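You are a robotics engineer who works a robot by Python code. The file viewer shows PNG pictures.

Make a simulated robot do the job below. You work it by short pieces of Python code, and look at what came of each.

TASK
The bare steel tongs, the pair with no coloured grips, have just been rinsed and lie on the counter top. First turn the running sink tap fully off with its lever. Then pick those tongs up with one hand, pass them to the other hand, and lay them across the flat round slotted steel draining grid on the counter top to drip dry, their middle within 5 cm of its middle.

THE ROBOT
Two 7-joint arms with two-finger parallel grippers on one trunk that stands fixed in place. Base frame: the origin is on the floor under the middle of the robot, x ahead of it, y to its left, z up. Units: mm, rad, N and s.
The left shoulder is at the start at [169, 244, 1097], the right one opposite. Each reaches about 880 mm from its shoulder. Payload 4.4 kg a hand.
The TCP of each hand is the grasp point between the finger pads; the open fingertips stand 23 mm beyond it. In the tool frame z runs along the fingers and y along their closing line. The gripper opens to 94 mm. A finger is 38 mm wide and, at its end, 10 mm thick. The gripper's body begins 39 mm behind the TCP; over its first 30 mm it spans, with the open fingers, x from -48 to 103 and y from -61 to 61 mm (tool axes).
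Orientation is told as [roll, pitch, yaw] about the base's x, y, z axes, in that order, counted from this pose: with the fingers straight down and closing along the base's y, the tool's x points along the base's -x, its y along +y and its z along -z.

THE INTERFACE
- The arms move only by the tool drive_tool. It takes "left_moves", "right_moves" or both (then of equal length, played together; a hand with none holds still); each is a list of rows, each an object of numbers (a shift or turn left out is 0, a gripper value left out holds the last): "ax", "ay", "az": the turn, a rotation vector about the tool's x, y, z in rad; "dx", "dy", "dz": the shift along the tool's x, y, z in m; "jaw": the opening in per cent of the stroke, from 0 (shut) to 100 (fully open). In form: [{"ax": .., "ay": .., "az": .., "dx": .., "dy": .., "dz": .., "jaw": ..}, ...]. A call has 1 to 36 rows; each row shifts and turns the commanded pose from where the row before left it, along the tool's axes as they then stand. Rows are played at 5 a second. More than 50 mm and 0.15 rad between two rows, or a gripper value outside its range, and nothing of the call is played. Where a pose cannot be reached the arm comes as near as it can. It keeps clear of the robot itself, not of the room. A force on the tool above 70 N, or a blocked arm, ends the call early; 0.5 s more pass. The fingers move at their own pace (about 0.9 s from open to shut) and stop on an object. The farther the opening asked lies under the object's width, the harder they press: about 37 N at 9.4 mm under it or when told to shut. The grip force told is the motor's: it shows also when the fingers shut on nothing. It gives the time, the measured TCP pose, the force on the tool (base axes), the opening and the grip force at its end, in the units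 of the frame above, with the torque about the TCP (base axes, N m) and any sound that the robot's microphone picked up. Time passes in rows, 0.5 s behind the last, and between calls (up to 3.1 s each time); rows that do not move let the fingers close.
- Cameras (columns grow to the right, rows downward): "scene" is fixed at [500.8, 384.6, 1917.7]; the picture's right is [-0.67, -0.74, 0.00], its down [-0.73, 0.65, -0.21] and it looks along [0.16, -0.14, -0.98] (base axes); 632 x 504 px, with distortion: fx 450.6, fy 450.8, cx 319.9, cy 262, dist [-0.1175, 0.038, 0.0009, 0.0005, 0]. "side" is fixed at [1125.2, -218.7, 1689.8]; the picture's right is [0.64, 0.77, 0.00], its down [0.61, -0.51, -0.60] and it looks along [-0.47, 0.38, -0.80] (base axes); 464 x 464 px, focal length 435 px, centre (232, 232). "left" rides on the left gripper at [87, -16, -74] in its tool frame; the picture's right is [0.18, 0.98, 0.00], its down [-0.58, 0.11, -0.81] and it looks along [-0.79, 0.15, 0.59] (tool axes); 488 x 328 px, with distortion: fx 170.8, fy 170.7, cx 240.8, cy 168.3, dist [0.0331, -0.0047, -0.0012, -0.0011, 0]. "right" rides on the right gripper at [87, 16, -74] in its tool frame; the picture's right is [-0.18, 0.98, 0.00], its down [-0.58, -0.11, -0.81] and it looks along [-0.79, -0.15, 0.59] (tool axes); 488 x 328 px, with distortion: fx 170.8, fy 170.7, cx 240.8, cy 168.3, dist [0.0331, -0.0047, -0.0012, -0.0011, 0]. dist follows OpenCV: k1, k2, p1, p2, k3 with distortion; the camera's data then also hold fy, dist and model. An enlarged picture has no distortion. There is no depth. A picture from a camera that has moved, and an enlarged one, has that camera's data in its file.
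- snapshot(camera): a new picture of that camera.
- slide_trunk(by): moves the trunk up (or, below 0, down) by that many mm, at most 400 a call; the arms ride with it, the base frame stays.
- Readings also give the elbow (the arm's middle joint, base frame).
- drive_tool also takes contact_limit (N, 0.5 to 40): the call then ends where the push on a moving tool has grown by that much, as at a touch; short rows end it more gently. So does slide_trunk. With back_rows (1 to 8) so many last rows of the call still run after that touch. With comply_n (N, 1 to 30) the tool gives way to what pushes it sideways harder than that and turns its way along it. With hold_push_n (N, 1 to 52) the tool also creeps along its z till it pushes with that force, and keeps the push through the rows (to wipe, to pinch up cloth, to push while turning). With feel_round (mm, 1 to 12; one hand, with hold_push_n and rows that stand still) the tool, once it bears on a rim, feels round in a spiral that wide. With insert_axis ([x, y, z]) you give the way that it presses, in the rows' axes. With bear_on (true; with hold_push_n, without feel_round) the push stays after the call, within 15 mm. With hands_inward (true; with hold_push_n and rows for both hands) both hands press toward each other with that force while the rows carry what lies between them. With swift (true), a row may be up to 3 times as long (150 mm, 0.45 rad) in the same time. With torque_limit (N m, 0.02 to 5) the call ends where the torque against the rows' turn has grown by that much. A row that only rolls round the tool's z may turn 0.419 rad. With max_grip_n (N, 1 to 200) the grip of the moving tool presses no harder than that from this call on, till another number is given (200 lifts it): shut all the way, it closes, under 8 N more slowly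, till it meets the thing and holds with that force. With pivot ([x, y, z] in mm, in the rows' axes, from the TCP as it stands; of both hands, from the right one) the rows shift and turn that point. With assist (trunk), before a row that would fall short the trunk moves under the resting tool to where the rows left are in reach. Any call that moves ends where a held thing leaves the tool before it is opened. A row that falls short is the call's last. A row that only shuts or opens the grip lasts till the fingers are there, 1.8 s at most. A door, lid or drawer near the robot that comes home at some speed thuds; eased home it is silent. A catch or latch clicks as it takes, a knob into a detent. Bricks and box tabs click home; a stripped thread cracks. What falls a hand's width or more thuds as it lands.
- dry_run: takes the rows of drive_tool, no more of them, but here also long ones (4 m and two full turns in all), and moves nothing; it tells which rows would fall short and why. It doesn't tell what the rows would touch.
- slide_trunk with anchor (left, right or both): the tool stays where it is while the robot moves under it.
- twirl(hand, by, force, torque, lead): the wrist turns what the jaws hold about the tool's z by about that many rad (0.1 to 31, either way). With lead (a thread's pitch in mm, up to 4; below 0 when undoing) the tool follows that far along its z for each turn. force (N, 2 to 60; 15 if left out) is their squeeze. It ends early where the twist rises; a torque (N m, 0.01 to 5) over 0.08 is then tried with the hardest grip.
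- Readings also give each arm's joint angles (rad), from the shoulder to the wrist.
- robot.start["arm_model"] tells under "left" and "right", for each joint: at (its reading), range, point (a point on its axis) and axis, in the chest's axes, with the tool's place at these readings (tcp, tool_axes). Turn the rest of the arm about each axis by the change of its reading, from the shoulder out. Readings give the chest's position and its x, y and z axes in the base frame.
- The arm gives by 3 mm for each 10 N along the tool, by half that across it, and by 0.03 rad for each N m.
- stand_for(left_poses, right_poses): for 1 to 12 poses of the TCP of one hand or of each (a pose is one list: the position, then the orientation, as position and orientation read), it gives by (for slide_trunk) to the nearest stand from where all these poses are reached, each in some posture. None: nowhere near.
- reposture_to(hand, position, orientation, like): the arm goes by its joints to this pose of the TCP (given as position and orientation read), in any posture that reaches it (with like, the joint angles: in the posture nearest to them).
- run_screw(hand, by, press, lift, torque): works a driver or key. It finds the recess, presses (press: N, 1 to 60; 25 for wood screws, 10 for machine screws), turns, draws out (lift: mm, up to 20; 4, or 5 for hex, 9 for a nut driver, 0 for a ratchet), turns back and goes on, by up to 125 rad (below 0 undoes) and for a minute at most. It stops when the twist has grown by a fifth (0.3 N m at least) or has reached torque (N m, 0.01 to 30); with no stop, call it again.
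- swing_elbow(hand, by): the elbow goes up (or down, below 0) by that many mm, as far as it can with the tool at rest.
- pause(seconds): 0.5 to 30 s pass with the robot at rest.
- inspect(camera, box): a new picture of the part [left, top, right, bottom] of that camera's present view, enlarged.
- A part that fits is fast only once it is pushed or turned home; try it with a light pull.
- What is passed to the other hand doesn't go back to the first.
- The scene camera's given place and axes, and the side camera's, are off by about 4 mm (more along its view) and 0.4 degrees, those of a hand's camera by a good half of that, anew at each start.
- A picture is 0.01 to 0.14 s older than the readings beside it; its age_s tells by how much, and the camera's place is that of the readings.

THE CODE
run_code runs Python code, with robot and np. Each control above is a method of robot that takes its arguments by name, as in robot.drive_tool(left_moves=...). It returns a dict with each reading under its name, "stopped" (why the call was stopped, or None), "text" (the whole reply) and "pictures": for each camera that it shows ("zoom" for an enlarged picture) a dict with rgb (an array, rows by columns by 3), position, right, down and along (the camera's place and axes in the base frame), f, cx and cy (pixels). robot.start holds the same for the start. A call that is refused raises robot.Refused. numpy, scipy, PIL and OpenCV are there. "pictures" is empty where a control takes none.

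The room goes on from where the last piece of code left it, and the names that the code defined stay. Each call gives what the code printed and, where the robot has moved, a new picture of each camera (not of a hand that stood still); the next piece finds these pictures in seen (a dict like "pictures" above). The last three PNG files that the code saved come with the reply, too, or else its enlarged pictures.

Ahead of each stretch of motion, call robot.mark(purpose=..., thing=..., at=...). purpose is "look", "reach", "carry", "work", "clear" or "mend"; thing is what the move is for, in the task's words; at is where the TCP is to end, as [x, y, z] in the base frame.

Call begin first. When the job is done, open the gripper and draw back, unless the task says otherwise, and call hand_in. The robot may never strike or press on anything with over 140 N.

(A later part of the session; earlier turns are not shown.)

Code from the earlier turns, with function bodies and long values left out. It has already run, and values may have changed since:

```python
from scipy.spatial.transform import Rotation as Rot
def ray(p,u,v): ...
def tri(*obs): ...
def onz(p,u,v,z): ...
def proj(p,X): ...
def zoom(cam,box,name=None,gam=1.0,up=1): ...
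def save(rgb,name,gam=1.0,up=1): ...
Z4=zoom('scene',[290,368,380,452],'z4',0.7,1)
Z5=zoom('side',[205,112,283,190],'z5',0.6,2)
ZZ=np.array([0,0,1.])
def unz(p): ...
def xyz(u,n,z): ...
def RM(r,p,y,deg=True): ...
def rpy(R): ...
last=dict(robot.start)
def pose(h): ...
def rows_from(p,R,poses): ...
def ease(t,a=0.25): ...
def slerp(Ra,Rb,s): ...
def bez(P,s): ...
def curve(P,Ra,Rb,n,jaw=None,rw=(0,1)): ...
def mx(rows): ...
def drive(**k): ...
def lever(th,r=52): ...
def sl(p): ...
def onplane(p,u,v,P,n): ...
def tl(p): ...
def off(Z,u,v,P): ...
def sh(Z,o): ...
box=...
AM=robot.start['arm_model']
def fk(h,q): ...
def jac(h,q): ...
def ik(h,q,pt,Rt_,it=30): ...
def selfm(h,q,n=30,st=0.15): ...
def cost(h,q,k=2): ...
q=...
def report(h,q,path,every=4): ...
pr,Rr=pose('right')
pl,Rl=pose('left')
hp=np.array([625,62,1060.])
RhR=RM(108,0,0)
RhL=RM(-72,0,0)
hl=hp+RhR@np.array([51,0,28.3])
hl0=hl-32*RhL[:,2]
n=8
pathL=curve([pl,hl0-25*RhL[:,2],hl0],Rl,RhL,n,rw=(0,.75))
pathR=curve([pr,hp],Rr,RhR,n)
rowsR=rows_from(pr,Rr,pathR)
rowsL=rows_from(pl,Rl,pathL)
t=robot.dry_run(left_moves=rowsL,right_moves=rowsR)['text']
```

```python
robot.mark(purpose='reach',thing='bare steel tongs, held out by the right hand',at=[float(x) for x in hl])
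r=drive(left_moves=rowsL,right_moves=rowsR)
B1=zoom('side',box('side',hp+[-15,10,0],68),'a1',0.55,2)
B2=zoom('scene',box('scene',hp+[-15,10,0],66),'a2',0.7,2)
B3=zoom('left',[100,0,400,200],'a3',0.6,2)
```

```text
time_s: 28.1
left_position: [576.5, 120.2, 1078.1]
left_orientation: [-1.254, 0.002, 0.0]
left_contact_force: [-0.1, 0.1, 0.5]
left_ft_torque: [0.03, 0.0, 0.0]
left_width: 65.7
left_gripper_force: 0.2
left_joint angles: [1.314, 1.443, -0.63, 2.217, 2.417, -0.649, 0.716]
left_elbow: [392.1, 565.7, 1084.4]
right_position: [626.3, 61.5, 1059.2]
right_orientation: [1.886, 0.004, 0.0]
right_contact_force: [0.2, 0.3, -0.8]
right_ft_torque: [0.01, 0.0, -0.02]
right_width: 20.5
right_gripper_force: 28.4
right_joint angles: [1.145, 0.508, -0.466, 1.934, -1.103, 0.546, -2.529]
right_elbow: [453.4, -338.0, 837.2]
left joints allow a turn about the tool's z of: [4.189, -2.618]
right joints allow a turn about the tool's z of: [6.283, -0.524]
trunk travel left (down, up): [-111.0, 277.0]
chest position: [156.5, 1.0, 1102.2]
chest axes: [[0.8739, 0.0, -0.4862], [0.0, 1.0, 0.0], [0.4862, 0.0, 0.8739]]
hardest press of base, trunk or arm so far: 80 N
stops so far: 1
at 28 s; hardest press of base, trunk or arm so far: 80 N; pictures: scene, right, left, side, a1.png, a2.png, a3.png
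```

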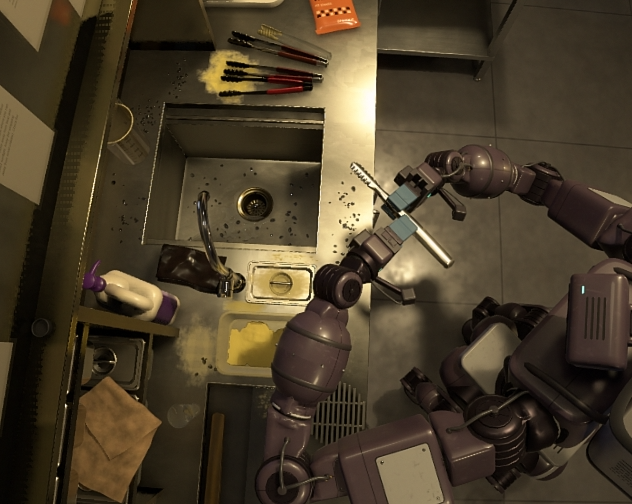

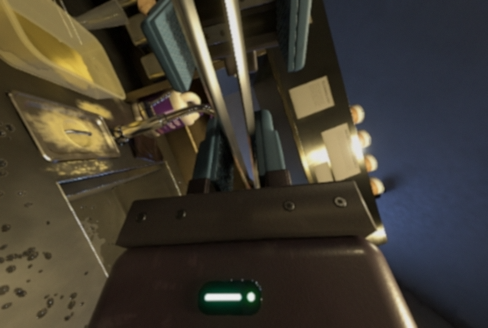

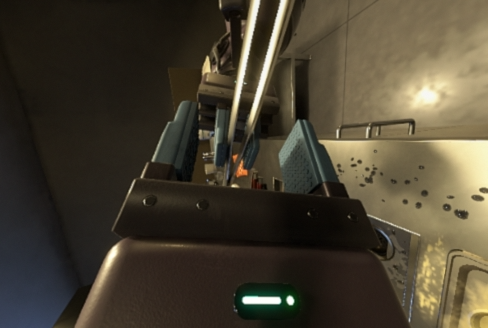

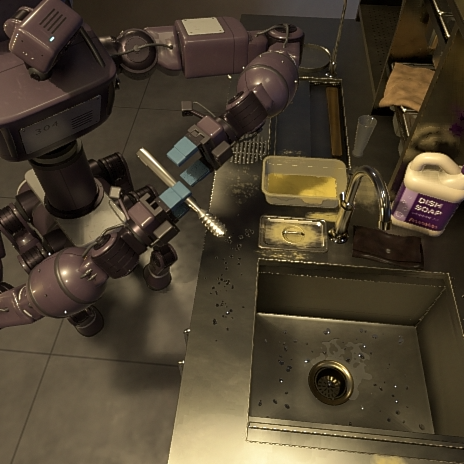

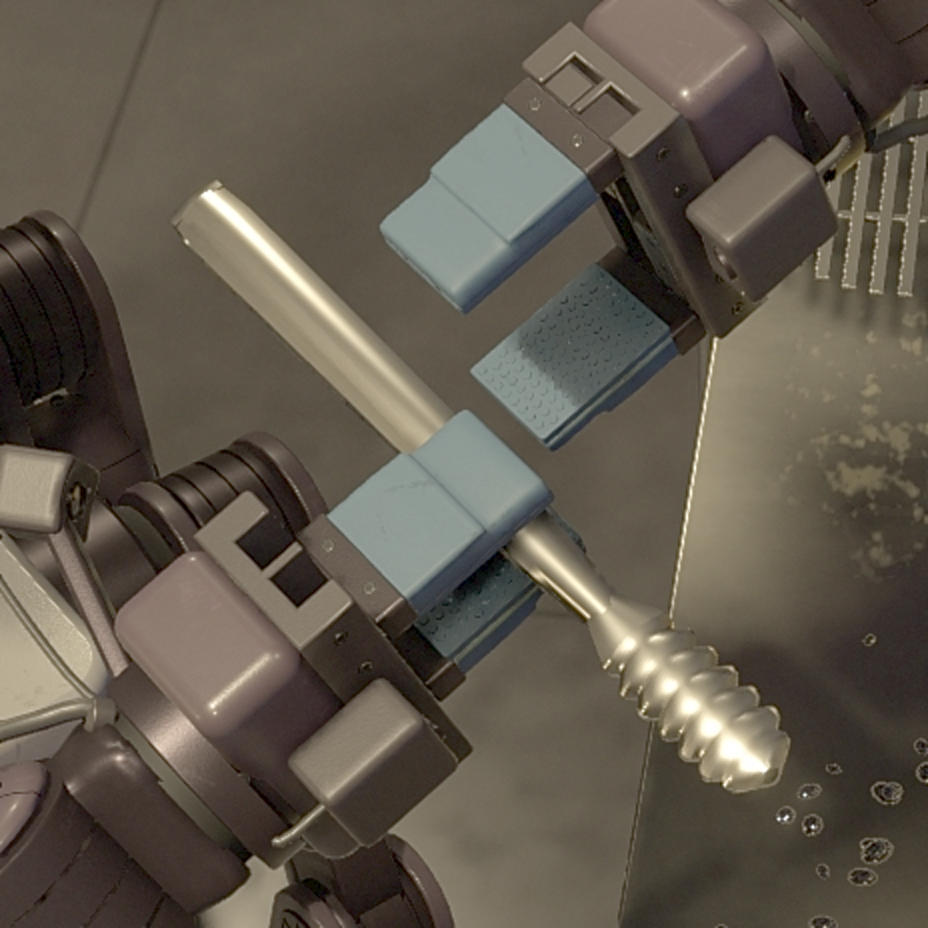

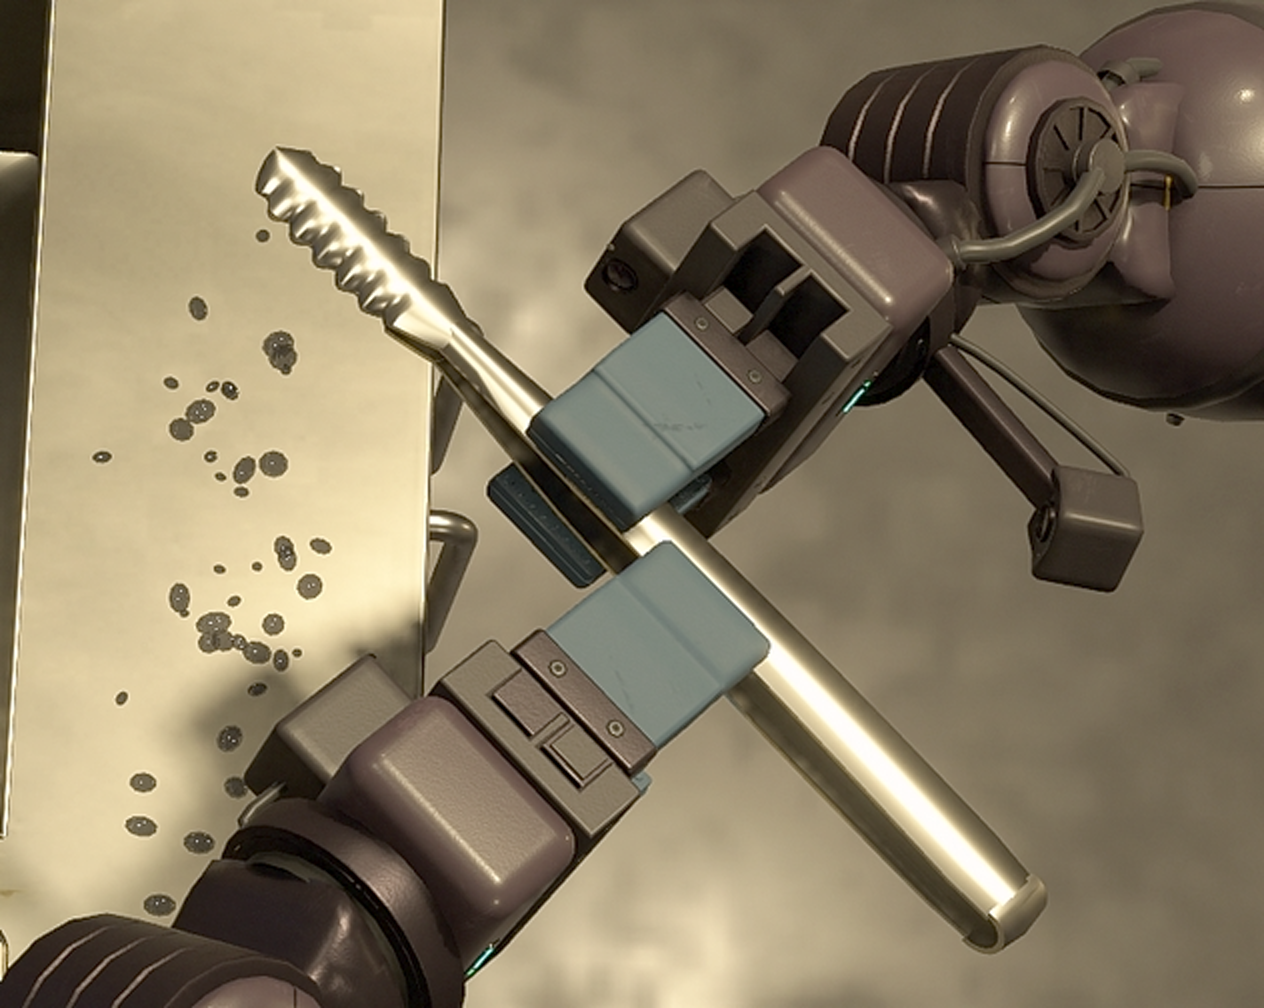

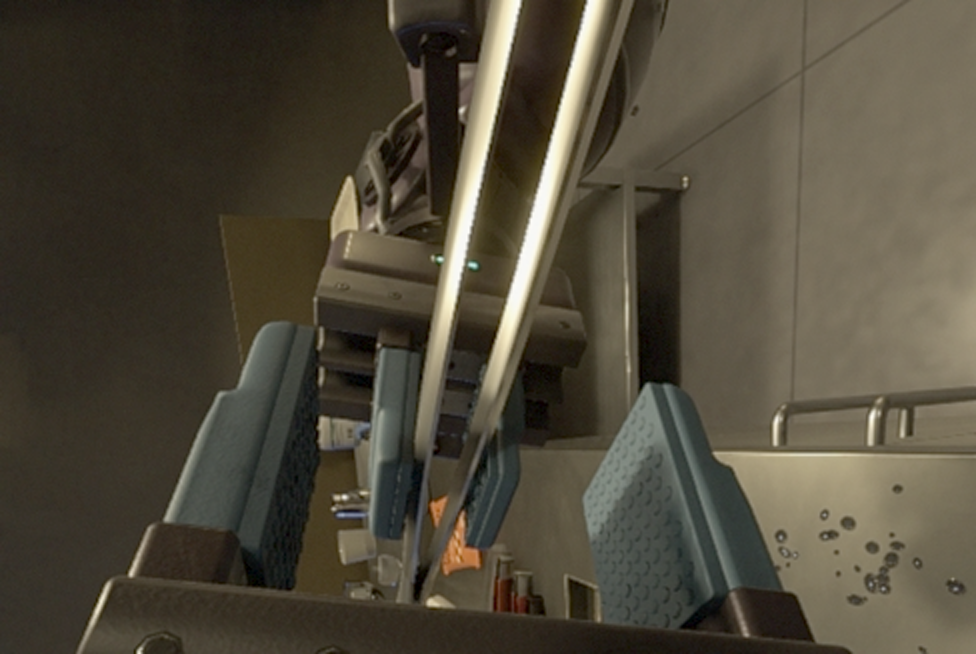

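```python
pr,Rr=pose('right');pl,Rl=pose('left')
def T(a,b,c,d):
    X,e=tri((B1,a/2,b/2),(B2,c/2,d/2));return tl(X),e
print('R screws',T(328,546,754,376),T(369,588,702,324))
print('L screws',T(534,104,616,728),T(578,140,558,667))
print('tip',T(768,781,277,151))
print('hinge corners',T(218,181,990,912),T(174,222,1030,875))
print('neck',T(608,598,438,347),T(589,622,453,329))
print('left tcp in R',tl(pl))
```

```text
R screws (array([ 12.356,  18.763, -35.016]), [0.4, 0.4]) (array([ -7.548,  18.772, -34.935]), [0.5, 0.5])
L screws (array([63.027, 42.99 , 93.196]), [0.1, 0.1]) (array([42.534, 43.455, 93.465]), [0.1, 0.1])
tip (array([-123.293,   -4.703,    7.222]), [1.0, 1.0])
hinge corners (array([157.62 ,   1.442,  19.631]), [0.4, 0.4]) (array([157.865,   0.085,   1.08 ]), [0.3, 0.3])
neck (array([-49.905,  -3.137,  13.672]), [1.8, 1.8]) (array([-51.48 ,  -3.607,   5.33 ]), [2.0, 2.0])
left tcp in R [49.875 -0.418 61.605]
at 28 s; hardest press of base, trunk or arm so far: 80 N; pictures: none, as the robot has not moved
```

```python
def lp(u,v,z): return Rl.T@(onplane(B3,u/2,v/2,pl+z*Rl[:,2],Rl[:,2])-pl)
print(lp(318,327,23),lp(645,383,23))
print(lp(471,200,41),lp(542,212,41),lp(446,310,41),lp(513,320,41),lp(509,20,41),lp(588,30,41))
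print('right finger outer tips',lp(376,452,38.6),lp(513,470,38.6))
print('L lower pad corner',tl(onplane(B1,472/2,371/2,pr+Rr@np.array([52.8+19,0,0]),Rr[:,0])),'R lower',tl(onplane(B2,583/2,588/2,pr+Rr@np.array([0,0,21.3]),Rr[:,2])))
```

```text
[ 22.578 -32.156  23.   ] [21.759 33.823 23.   ]
[42.111 -6.62  41.   ] [42.496  6.961 41.   ] [19.498 -7.511 41.   ] [19.831  7.398 41.   ] [67.629 -6.042 41.   ] [68.712  6.027 41.   ]
right finger outer tips [-23.642 -19.481  38.6  ] [-23.689  18.925  38.6  ]
L lower pad corner [ 71.8  -41.41  37.82] R lower [ 21.695 -23.932  21.3  ]
at 28 s; hardest press of base, trunk or arm so far: 80 N; pictures: none, as the robot has not moved
```

```python
hl=pl+Rl@np.array([1,-0.4,35.7])
r=drive(left_moves=rows_from(pl,Rl,curve([pl,hl],Rl,Rl,4,jaw=(70,52))))
if not r['stopped']:
    r=drive(left_moves=[{'jaw':0}],max_grip_n=35)
B1=zoom('side',box('side',hp+[-15,10,0],68),'a1',0.55,2)
B2=zoom('scene',box('scene',hp+[-15,10,0],66),'a2',0.7,2)
B3=zoom('left',[100,0,400,200],'a3',0.6,2)
```

```text
time_s: 29.2
left_position: [574.9, 85.9, 1065.9]
left_orientation: [-1.254, 0.004, -0.001]
left_contact_force: [0.4, -0.1, 0.3]
left_ft_torque: [0.02, -0.03, 0.01]
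left_width: 49.1
left_gripper_force: 0.1
left_joint angles: [1.403, 1.367, -0.742, 2.234, 2.279, -0.579, 0.829]
left_elbow: [418.6, 547.2, 1077.3]
right_position: [626.2, 61.4, 1059.2]
right_orientation: [1.886, 0.004, 0.0]
right_contact_force: [0.3, -0.4, -1.1]
right_ft_torque: [-0.04, -0.01, -0.01]
right_width: 20.5
right_gripper_force: 28.0
right_joint angles: [1.145, 0.508, -0.466, 1.934, -1.103, 0.546, -2.527]
right_elbow: [449.2, -341.2, 839.1]
left joints allow a turn about the tool's z of: [4.189, -2.618]
trunk travel left (down, up): [-111.0, 277.0]
chest position: [156.5, 1.0, 1102.2]
chest axes: [[0.8739, 0.0001, -0.4861], [0.0, 1.0, 0.0001], [0.4861, 0.0, 0.8739]]
hardest press of base, trunk or arm so far: 80 N
stops so far: 1
time_s: 30.2
left_position: [574.9, 86.2, 1066.2]
left_orientation: [-1.254, 0.004, 0.001]
left_contact_force: [-0.8, 0.3, 0.2]
left_mean force: [-0.21, 0.1, -0.01]
left_ft_torque: [0.05, 0.02, 0.01]
left_width: 21.7
left_gripper_force: 37.1
left_joint angles: [1.403, 1.367, -0.74, 2.234, 2.279, -0.579, 0.829]
left_elbow: [418.6, 547.2, 1077.3]
right_position: [626.2, 61.4, 1059.3]
right_orientation: [1.886, 0.006, 0.0]
right_contact_force: [1.1, 0.2, -0.8]
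right_mean force: [0.23, -0.13, -0.64]
right_ft_torque: [0.01, 0.01, 0.03]
right_width: 20.4
right_gripper_force: 27.8
right_joint angles: [1.145, 0.508, -0.466, 1.934, -1.103, 0.546, -2.527]
right_elbow: [449.2, -341.2, 839.1]
left joints allow a turn about the tool's z of: [4.189, -2.618]
trunk travel left (down, up): [-111.0, 277.0]
chest position: [156.4, 1.0, 1102.2]
chest axes: [[0.874, 0.0, -0.4859], [0.0, 1.0, 0.0], [0.4859, 0.0, 0.874]]
hardest press of base, trunk or arm so far: 80 N
stops so far: 1
at 30 s; hardest press of base, trunk or arm so far: 80 N; pictures: scene, left, side, a1.png, a2.png, a3.png
```

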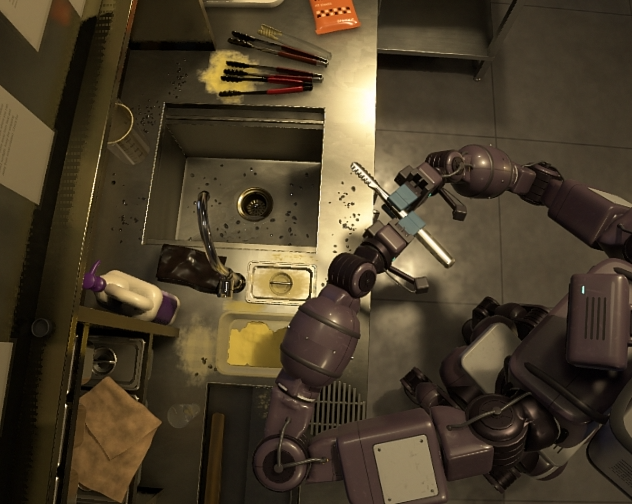

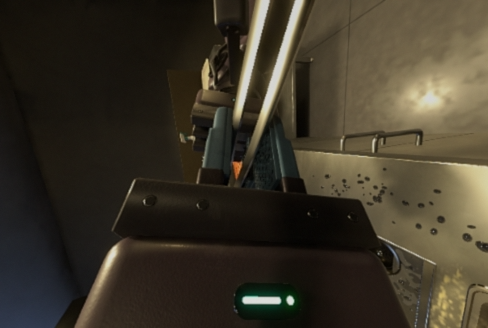

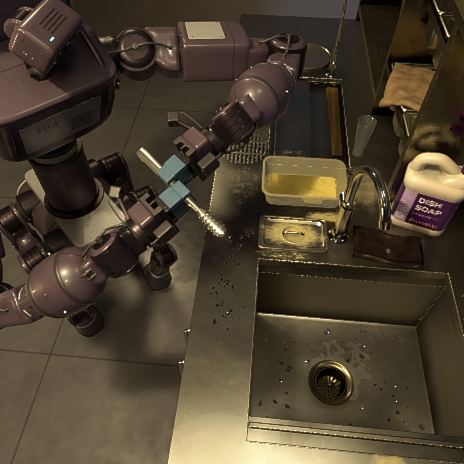

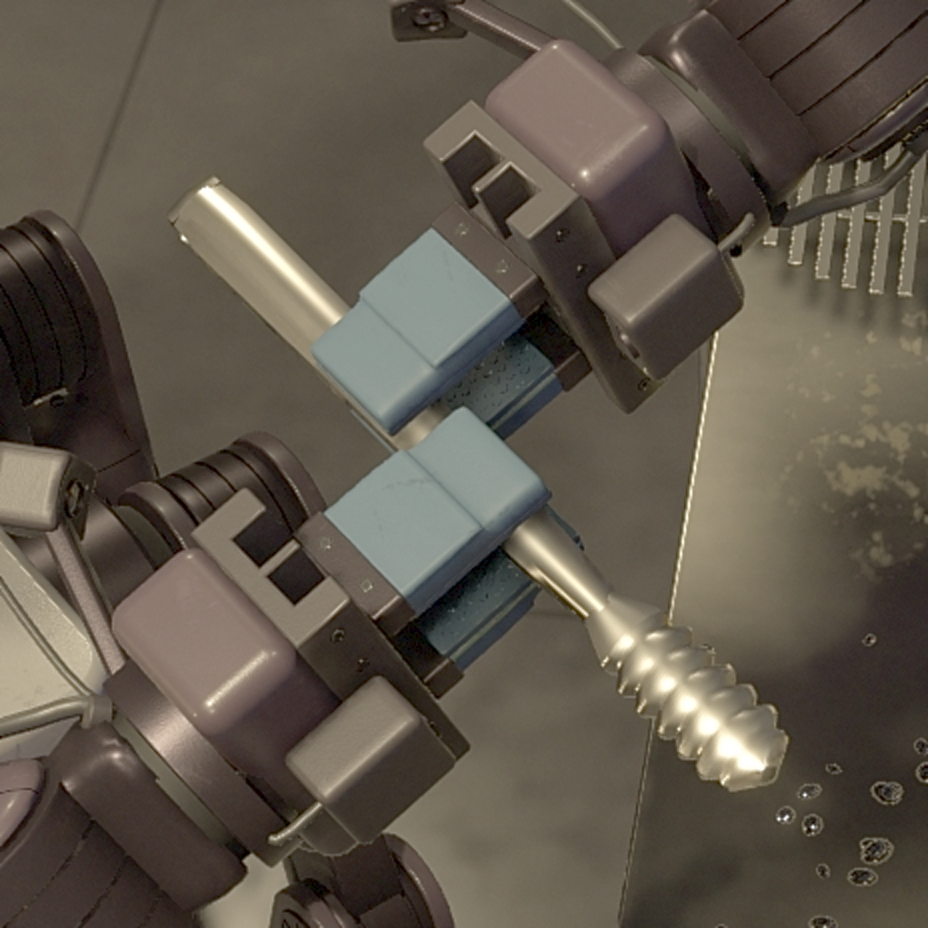

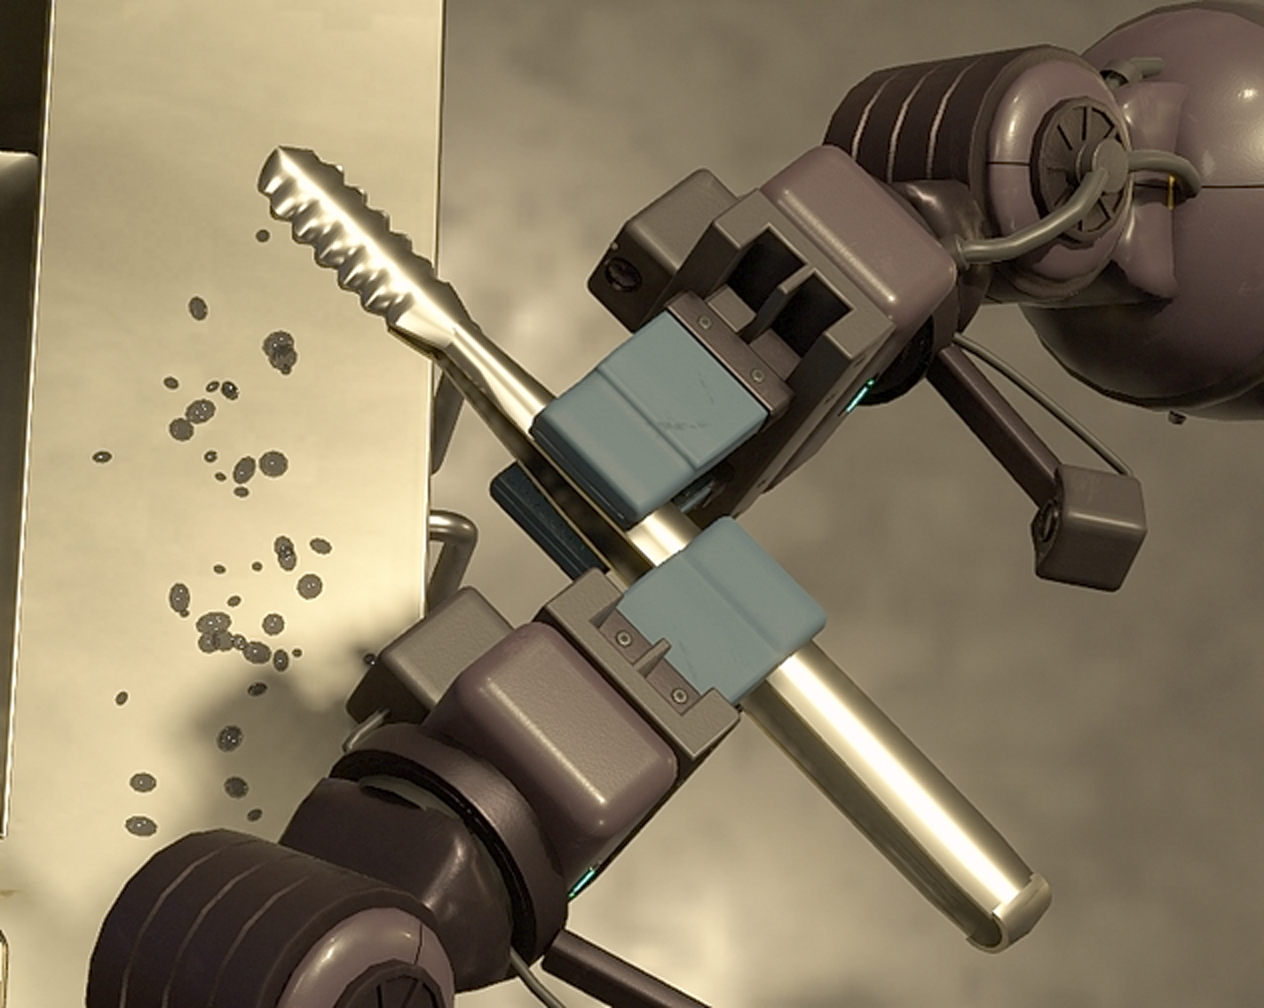

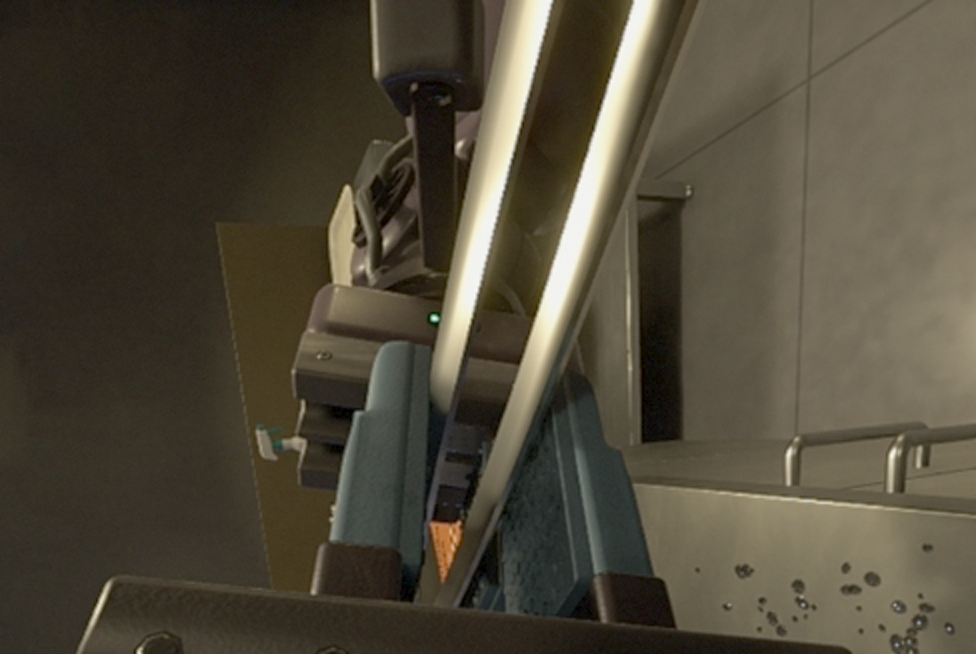

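```python
pr,Rr=pose('right');pl,Rl=pose('left')
x=tri((Z4,143,121),(Z5,747/2,614/2));print('rim',unz(x[0]),x[1])
GC=np.array([380,442,808.]);yw=-73
dirT=np.array([np.cos(np.radians(yw)),np.sin(np.radians(yw)),0])
Rp=RM(0,-2,yw);Pp=GC-52*dirT+25*ZZ;Pp0=Pp+22*ZZ
back=pr-100*Rr[:,2]+np.array([-10,-20,20])
Rb=RM(85,0,0)
pathR=[(pr,Rr,65)]+[(p,R,65) for p,R,_ in curve([pr,pr-80*Rr[:,2],back],Rr,Rb,8,rw=(0.35,1))]
rowsR=rows_from(pr,Rr,pathR);rowsR[0]={'jaw':65}
pathL=curve([pl,pl+np.array([-30,200,10]),Pp0+170*ZZ,Pp0],Rl,Rp,22,rw=(0,0.85))
rowsL=rows_from(pl,Rl,pathL);print(mx(rowsR),mx(rowsL),Pp)
report('right',last['right_joint angles'],pathR,5)
report('left',last['left_joint angles'],pathL+[(Pp,Rp)],2)
for p,R,_ in pathL[1::2]: print((p+R@[-177,0,17]).round(),(p+R@[110,0,14]).round())
print(robot.dry_run(right_moves=rowsR)['text'],robot.dry_run(left_moves=rowsL+[{'dz':0.03}])['text'])
```

```text
rim [  7.761 656.775 790.182] [0.5, 0.5]
Traceback (most recent call last):
  File "code24", line 11, in <module>
    rowsL=rows_from(pl,Rl,pathL);print(mx(rowsR),mx(rowsL),Pp)
                                       ~~^^^^^^^
  File "code6", line 33, in mx
    def mx(rows): return max(np.linalg.norm([r['dx'],r['dy'],r['dz']]) for r in rows),max(np.linalg.norm([r['ax'],r['ay'],r['az']]) for r in rows)
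                         ~~~^^^^^^^^^^^^^^^^^^^^^^^^^^^^^^^^^^^^^^^^^^^^^^^^^^^^^^^^^
  File "code6", line 33, in <genexpr>
    def mx(rows): return max(np.linalg.norm([r['dx'],r['dy'],r['dz']]) for r in rows),max(np.linalg.norm([r['ax'],r['ay'],r['az']]) for r in rows)
                                             ~^^^^^^
KeyError: 'dx'
at 30 s; hardest press of base, trunk or arm so far: 80 N; pictures: none, as the robot has not moved
```

```python
print(mx(rowsR[1:]),mx(rowsL),Pp)
report('right',last['right_joint angles'],pathR,5)
report('left',last['left_joint angles'],pathL+[(Pp,Rp)],2)
for p,R,_ in pathL[1::2]: print((p+R@[-177,0,17]).round(),(p+R@[110,0,14]).round())
print(robot.dry_run(right_moves=rowsR)['text'],robot.dry_run(left_moves=rowsL+[{'dz':0.03}])['text'])
```

```text
(np.float64(0.019690075343598987), np.float64(0.10320878252833965)) (np.float64(0.033855739291733494), np.float64(0.1219685443695171)) [364.797 491.728 833.   ]
   right 4 minnorm [ 1.06  0.62 -0.38  1.99 -1.04  0.64 -2.53] [ 429. -386.  836.] | mid [ 1.11  0.71 -0.47  1.99 -0.89  0.55 -2.64] [ 439. -409.  861.]
   right 8 minnorm [ 1.14  0.94 -0.41  2.08 -1.1   0.73 -2.29] [ 434. -475.  921.] | mid [ 1.14  0.94 -0.41  2.08 -1.1   0.73 -2.29] [ 434. -475.  921.]
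   left 1 minnorm [ 1.39  1.39 -0.71  2.22  2.31 -0.64  0.78] [ 410.  552. 1077.] | mid [ 1.14  1.11 -0.31  2.21  1.99 -0.93  1.04] [418. 519. 969.]
   left 3 minnorm [ 1.33  1.46 -0.63  2.2   2.39 -0.82  0.62] [ 388.  566. 1090.] | mid [ 1.1   1.16 -0.23  2.19  2.09 -1.09  0.88] [404. 534. 979.]
   left 5 minnorm [ 1.25  1.6  -0.53  2.19  2.47 -1.03  0.38] [ 348.  585. 1121.] | mid [ 1.02  1.29 -0.12  2.18  2.21 -1.29  0.65] [ 372.  564. 1009.]
   left 7 minnorm [ 1.11  1.82 -0.46  2.2   2.54 -1.17  0.07] [ 292.  596. 1177.] | mid [ 0.84  1.4   0.06  2.18  2.26 -1.48  0.41] [ 327.  590. 1034.]
   left 9 minnorm [ 1.01  2.12 -0.52  2.24  2.6  -1.18 -0.35] [ 234.  575. 1264.] | mid [ 1.19  2.07 -0.67  2.25  2.55 -1.21 -0.29] [ 235.  583. 1247.]
   left 11 minnorm [ 1.05  2.33 -0.73  2.3   2.52 -1.13 -0.68] [ 188.  545. 1315.] | mid [ 1.22  2.27 -0.84  2.31  2.44 -1.19 -0.6 ] [ 184.  562. 1290.]
   left 13 minnorm [ 1.08  2.47 -0.93  2.38  2.33 -1.01 -0.92] [ 153.  521. 1341.] | mid [ 1.25  2.41 -1.03  2.39  2.25 -1.09 -0.84] [ 143.  541. 1314.]
   left 15 minnorm [ 1.05  2.53 -1.13  2.44  2.1  -0.8  -1.07] [ 143.  509. 1353.] | mid [ 1.22  2.49 -1.23  2.44  2.01 -0.89 -1.  ] [ 124.  527. 1328.]
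   left 17 minnorm [ 0.95  2.48 -1.26  2.45  1.86 -0.59 -1.04] [ 166.  518. 1346.] | mid [ 0.95  2.48 -1.26  2.45  1.86 -0.59 -1.04] [ 166.  518. 1346.]
   left 19 minnorm [ 0.87  2.39 -1.28  2.43  1.7  -0.5  -0.93] [ 190.  535. 1328.] | mid [ 0.87  2.39 -1.28  2.43  1.7  -0.5  -0.93] [ 190.  535. 1328.]
   left 21 minnorm [ 0.84  2.36 -1.28  2.42  1.63 -0.48 -0.87] [ 198.  542. 1319.] | mid [ 0.84  2.36 -1.28  2.42  1.63 -0.48 -0.87] [ 198.  542. 1319.]
   left 22 minnorm [ 0.81  2.29 -1.28  2.4   1.52 -0.46 -0.77] [ 211.  554. 1302.] | mid [ 0.62  2.32 -1.14  2.4   1.55 -0.39 -0.76] [ 232.  544. 1313.]
[ 749.   77. 1065.] [ 463.   89. 1060.]
[ 738.   95. 1075.] [ 455.  137. 1052.]
[ 710.  126. 1085.] [ 441.  214. 1039.]
[ 669.  160. 1084.] [ 423.  296. 1025.]
[ 618.  194. 1072.] [ 404.  374. 1009.]
[ 562.  227. 1047.] [385. 447. 991.]
[ 503.  261. 1006.] [368. 512. 968.]
[451. 294. 951.] [351. 562. 933.]
[423. 316. 893.] [338. 590. 885.]
[417. 322. 856.] [333. 596. 849.]
[417. 322. 844.] [333. 596. 837.]
every row is in reach every row is in reach
at 30 s; hardest press of base, trunk or arm so far: 80 N; pictures: scene, side
```

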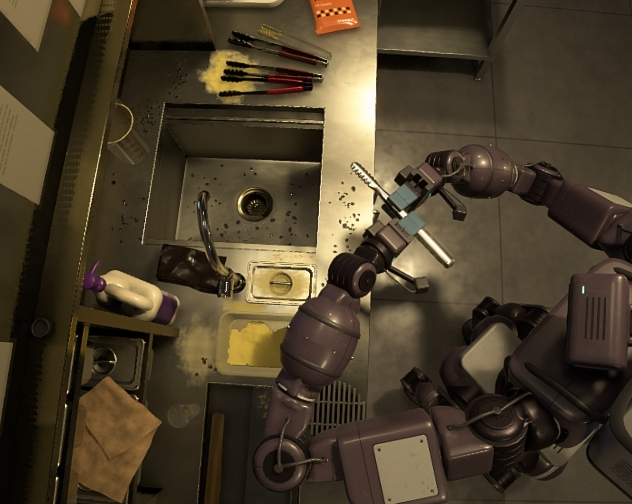

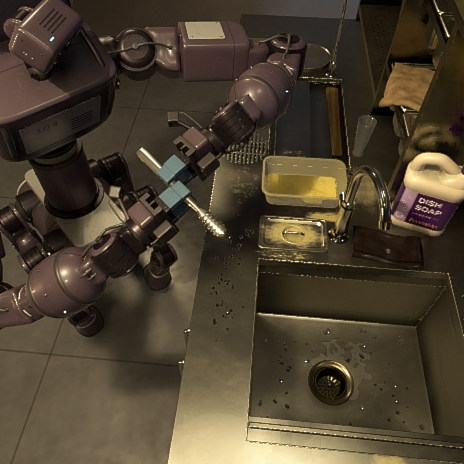

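```python
q=np.array(last['left_joint angles'],float)
rg=np.array(AM['left']['range'])
for gain in (0.1,0.3,1.0):
    q=np.array(last['left_joint angles'],float);el=[]
    for p,R,*_ in pathL+[(Pp,Rp)]:
        q=ik('left',q,p,R)
        for _ in range(3):
            v=np.linalg.svd(jac('left',q)[3])[2][-1];g=2*(q-rg.mean(1))/(np.diff(rg)[:,0]/2)**2
            q=ik('left',q-gain*v*(v@g),p,R)
        el.append(int(fk('left',q)[2][3][2]))
    print(gain,el,q.round(2))
for x in selfm('left',q,20,0.35): print(x.round(2),fk('left',x)[2][3].round(),round(cost('left',x),2))
```

```text
0.1 [1059, 1048, 1040, 1038, 1040, 1048, 1059, 1071, 1079, 1072, 1053, 1033, 1016, 1000, 988, 980, 979, 984, 992, 1001, 1010, 1019, 1022] [-0.45  1.11  0.69  2.35  1.28 -1.5  -0.93]
0.3 [1032, 1005, 994, 994, 1002, 1015, 1030, 1046, 1059, 1059, 1050, 1038, 1027, 1018, 1013, 1013, 1018, 1026, 1035, 1041, 1045, 1047, 1049] [-0.52  1.18  0.7   2.35  1.31 -1.42 -0.91]
1.0 [973, 971, 977, 987, 1000, 1015, 1032, 1048, 1061, 1061, 1053, 1044, 1035, 1029, 1026, 1028, 1033, 1040, 1045, 1048, 1049, 1050, 1053] [-0.53  1.19  0.7   2.35  1.31 -1.4  -0.9 ]
[-0.18  0.85  0.71  2.37  1.16 -1.85 -1.05] [ 30. 540. 908.] 2.29
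[-0.35  1.02  0.69  2.36  1.25 -1.63 -0.97] [ 25. 572. 980.] 2.16
[-0.53  1.19  0.7   2.35  1.31 -1.4  -0.9 ] [  35.  594. 1054.] 2.11
[-0.74  1.33  0.77  2.34  1.36 -1.2  -0.85] [  58.  604. 1120.] 2.16
[-0.98  1.45  0.89  2.33  1.39 -1.02 -0.81] [  86.  605. 1173.] 2.32
at 30 s; hardest press of base, trunk or arm so far: 80 N; pictures: none, as the robot has not moved
```

```python
robot.mark(purpose='clear',thing='bare steel tongs',at=[float(x) for x in back])
r=drive(right_moves=rowsR)
B1=zoom('side',box('side',hp+[-15,10,0],68),'a1',0.55,2)
B2=zoom('scene',box('scene',hp+[-15,10,0],66),'a2',0.7,2)
```

```text
time_s: 33.1
left_position: [574.9, 85.9, 1066.0]
left_orientation: [-1.254, 0.004, 0.001]
left_contact_force: [0.7, 0.1, 0.3]
left_ft_torque: [0.04, 0.02, 0.03]
left_width: 21.7
left_gripper_force: 36.9
left_joint angles: [1.405, 1.368, -0.74, 2.234, 2.279, -0.579, 0.833]
left_elbow: [416.2, 545.3, 1075.3]
right_position: [615.3, -52.1, 1046.7]
right_orientation: [1.484, -0.003, -0.003]
right_contact_force: [-0.1, -0.3, -0.1]
right_ft_torque: [-0.01, -0.02, 0.01]
right_width: 61.4
right_gripper_force: 0.0
right_joint angles: [1.134, 0.941, -0.417, 2.079, -1.103, 0.73, -2.297]
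right_elbow: [434.3, -476.2, 924.7]
right joints allow a turn about the tool's z of: [6.283, -0.873]
trunk travel left (down, up): [-111.0, 277.0]
chest position: [156.8, 0.9, 1101.6]
chest axes: [[0.8729, 0.0, -0.4878], [0.0, 1.0, 0.0001], [0.4878, -0.0001, 0.8729]]
hardest press of base, trunk or arm so far: 80 N
stops so far: 1
at 33 s; hardest press of base, trunk or arm so far: 80 N; pictures: scene, right, side, a1.png, a2.png
```

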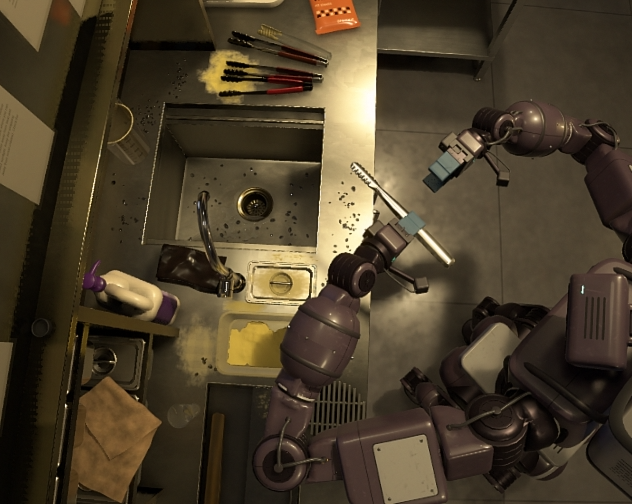

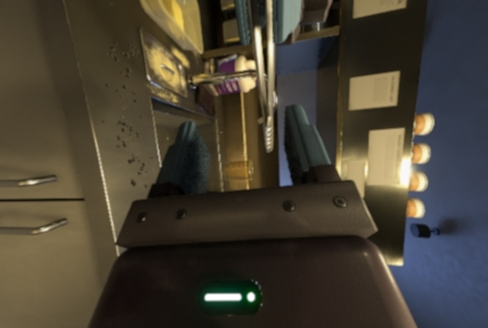

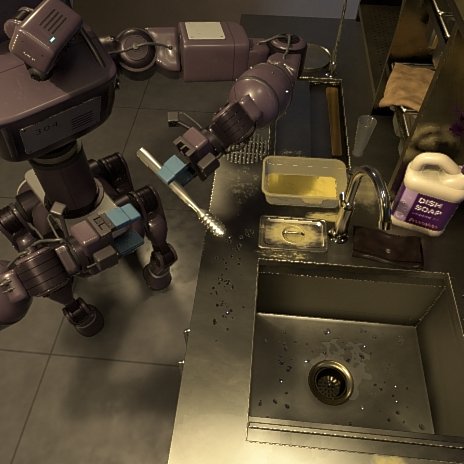

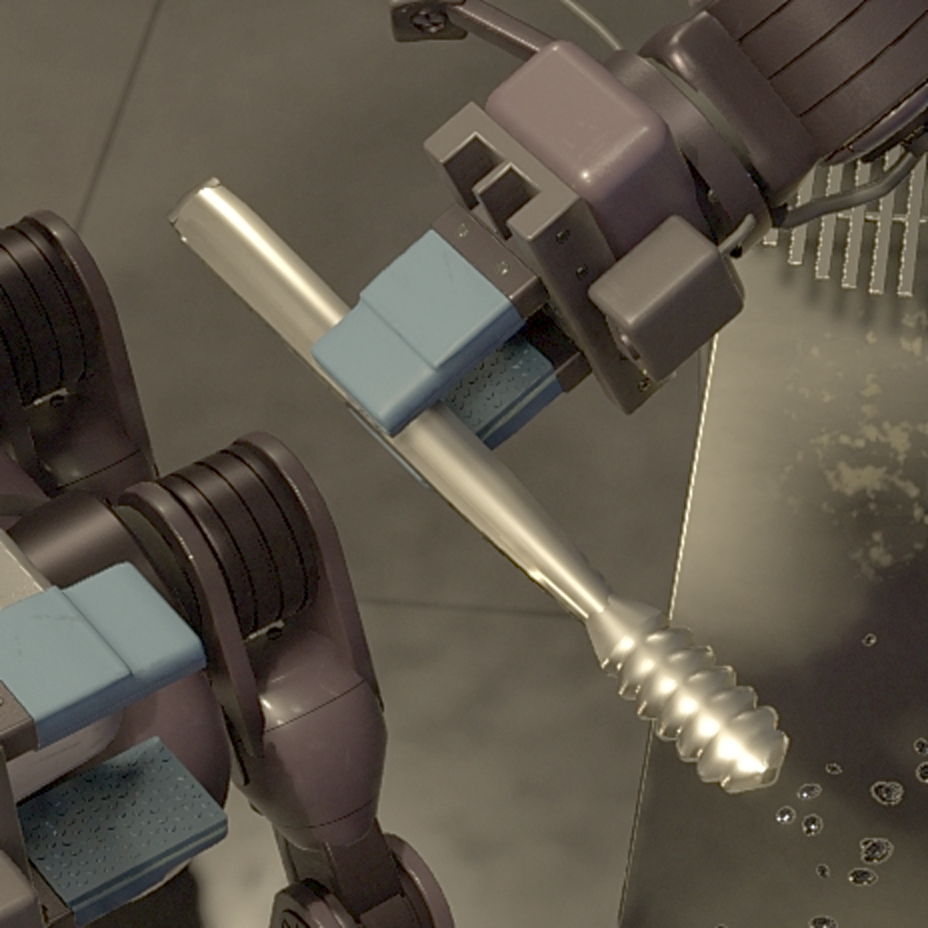

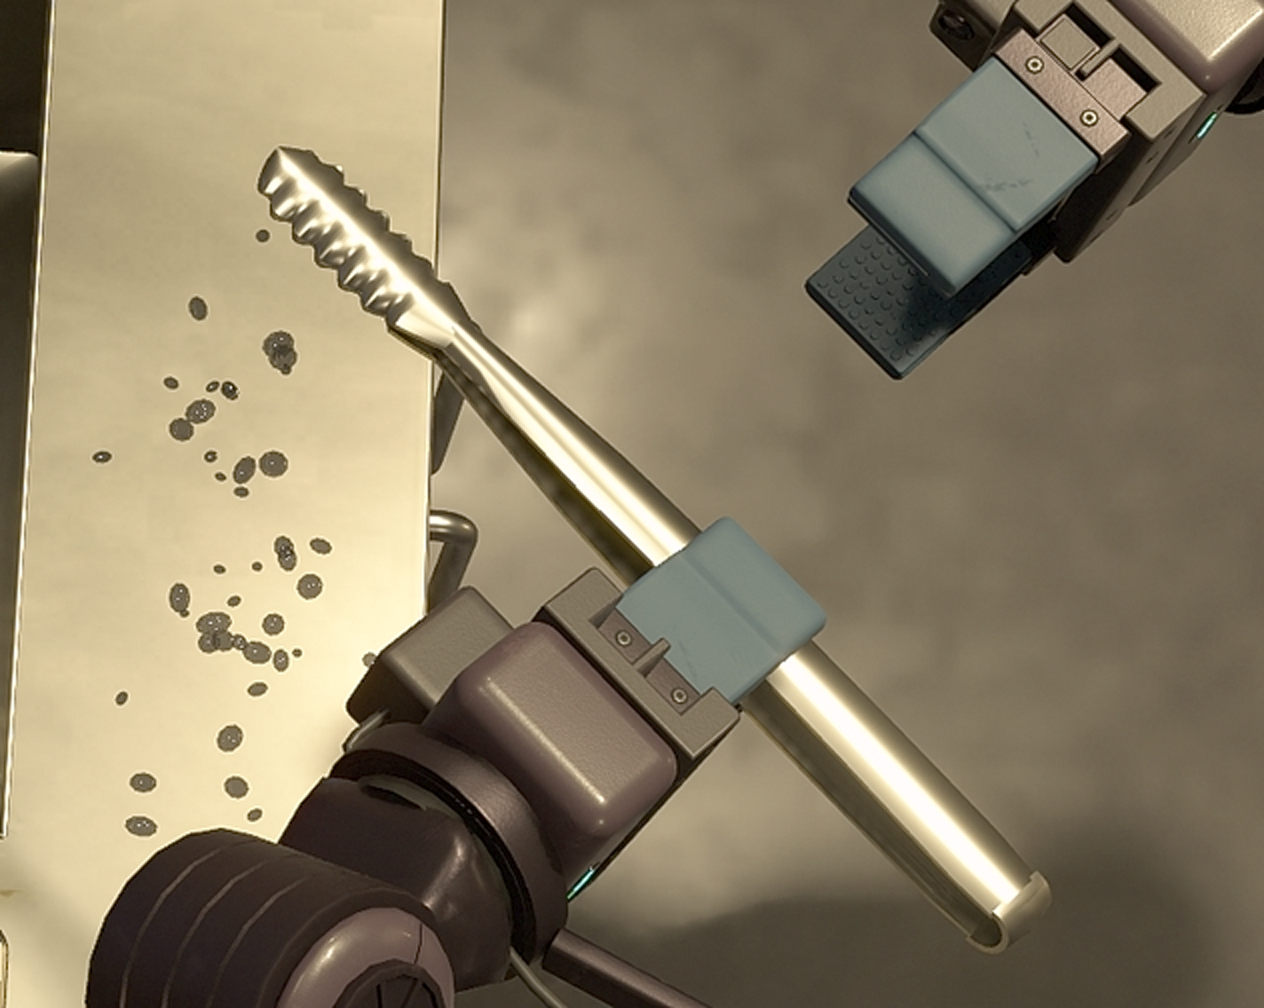

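```python
pl,Rl=pose('left')
pathL=curve([pl,pl+np.array([-20,220,0]),Pp0+150*ZZ+np.array([15,0,0]),Pp0],Rl,Rp,22,rw=(0,0.88))
rowsL=rows_from(pl,Rl,pathL)
t=robot.dry_run(left_moves=rowsL)['text'];print(t,mx(rowsL))
if 'every row' in t:
    robot.mark(purpose='carry',thing='bare steel tongs, onto the draining grid',at=[float(x) for x in Pp])
    r=drive(left_moves=rowsL)
    C1=zoom('side',box('side',GC+[0,0,30],60),'a1',0.55,2)
    C2=zoom('scene',box('scene',GC+[0,10,30],70),'a2',0.7,2)
    C3=zoom('left',[60,0,440,200],'a3',0.6,2)
```

```text
every row is in reach (np.float64(0.03352109302582976), np.float64(0.11781052581146546))
time_s: 37.9
left_position: [363.9, 492.6, 856.2]
left_orientation: [0.004, -0.037, -1.273]
left_contact_force: [0.2, 0.0, -0.8]
left_ft_torque: [0.05, 0.01, -0.01]
left_width: 21.6
left_gripper_force: 36.9
left_joint angles: [0.859, 2.36, -1.3, 2.416, 1.635, -0.476, -0.883]
left_elbow: [198.0, 539.6, 1321.1]
right_position: [615.3, -51.6, 1046.9]
right_orientation: [1.485, -0.003, -0.003]
right_contact_force: [0.0, 0.0, 0.4]
right_ft_torque: [-0.01, -0.03, 0.0]
right_width: 61.4
right_gripper_force: 0.1
right_joint angles: [1.134, 0.939, -0.417, 2.079, -1.103, 0.728, -2.299]
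right_elbow: [434.9, -473.2, 921.3]
left joints allow a turn about the tool's z of: [2.094, -4.887]
trunk travel left (down, up): [-111.0, 277.0]
chest position: [156.8, 1.1, 1101.7]
chest axes: [[0.8731, 0.0, -0.4875], [0.0, 1.0, -0.0001], [0.4875, 0.0001, 0.8731]]
hardest press of base, trunk or arm so far: 80 N
stops so far: 1
at 38 s; hardest press of base, trunk or arm so far: 80 N; pictures: scene, left, side, a1.png, a2.png, a3.png
```

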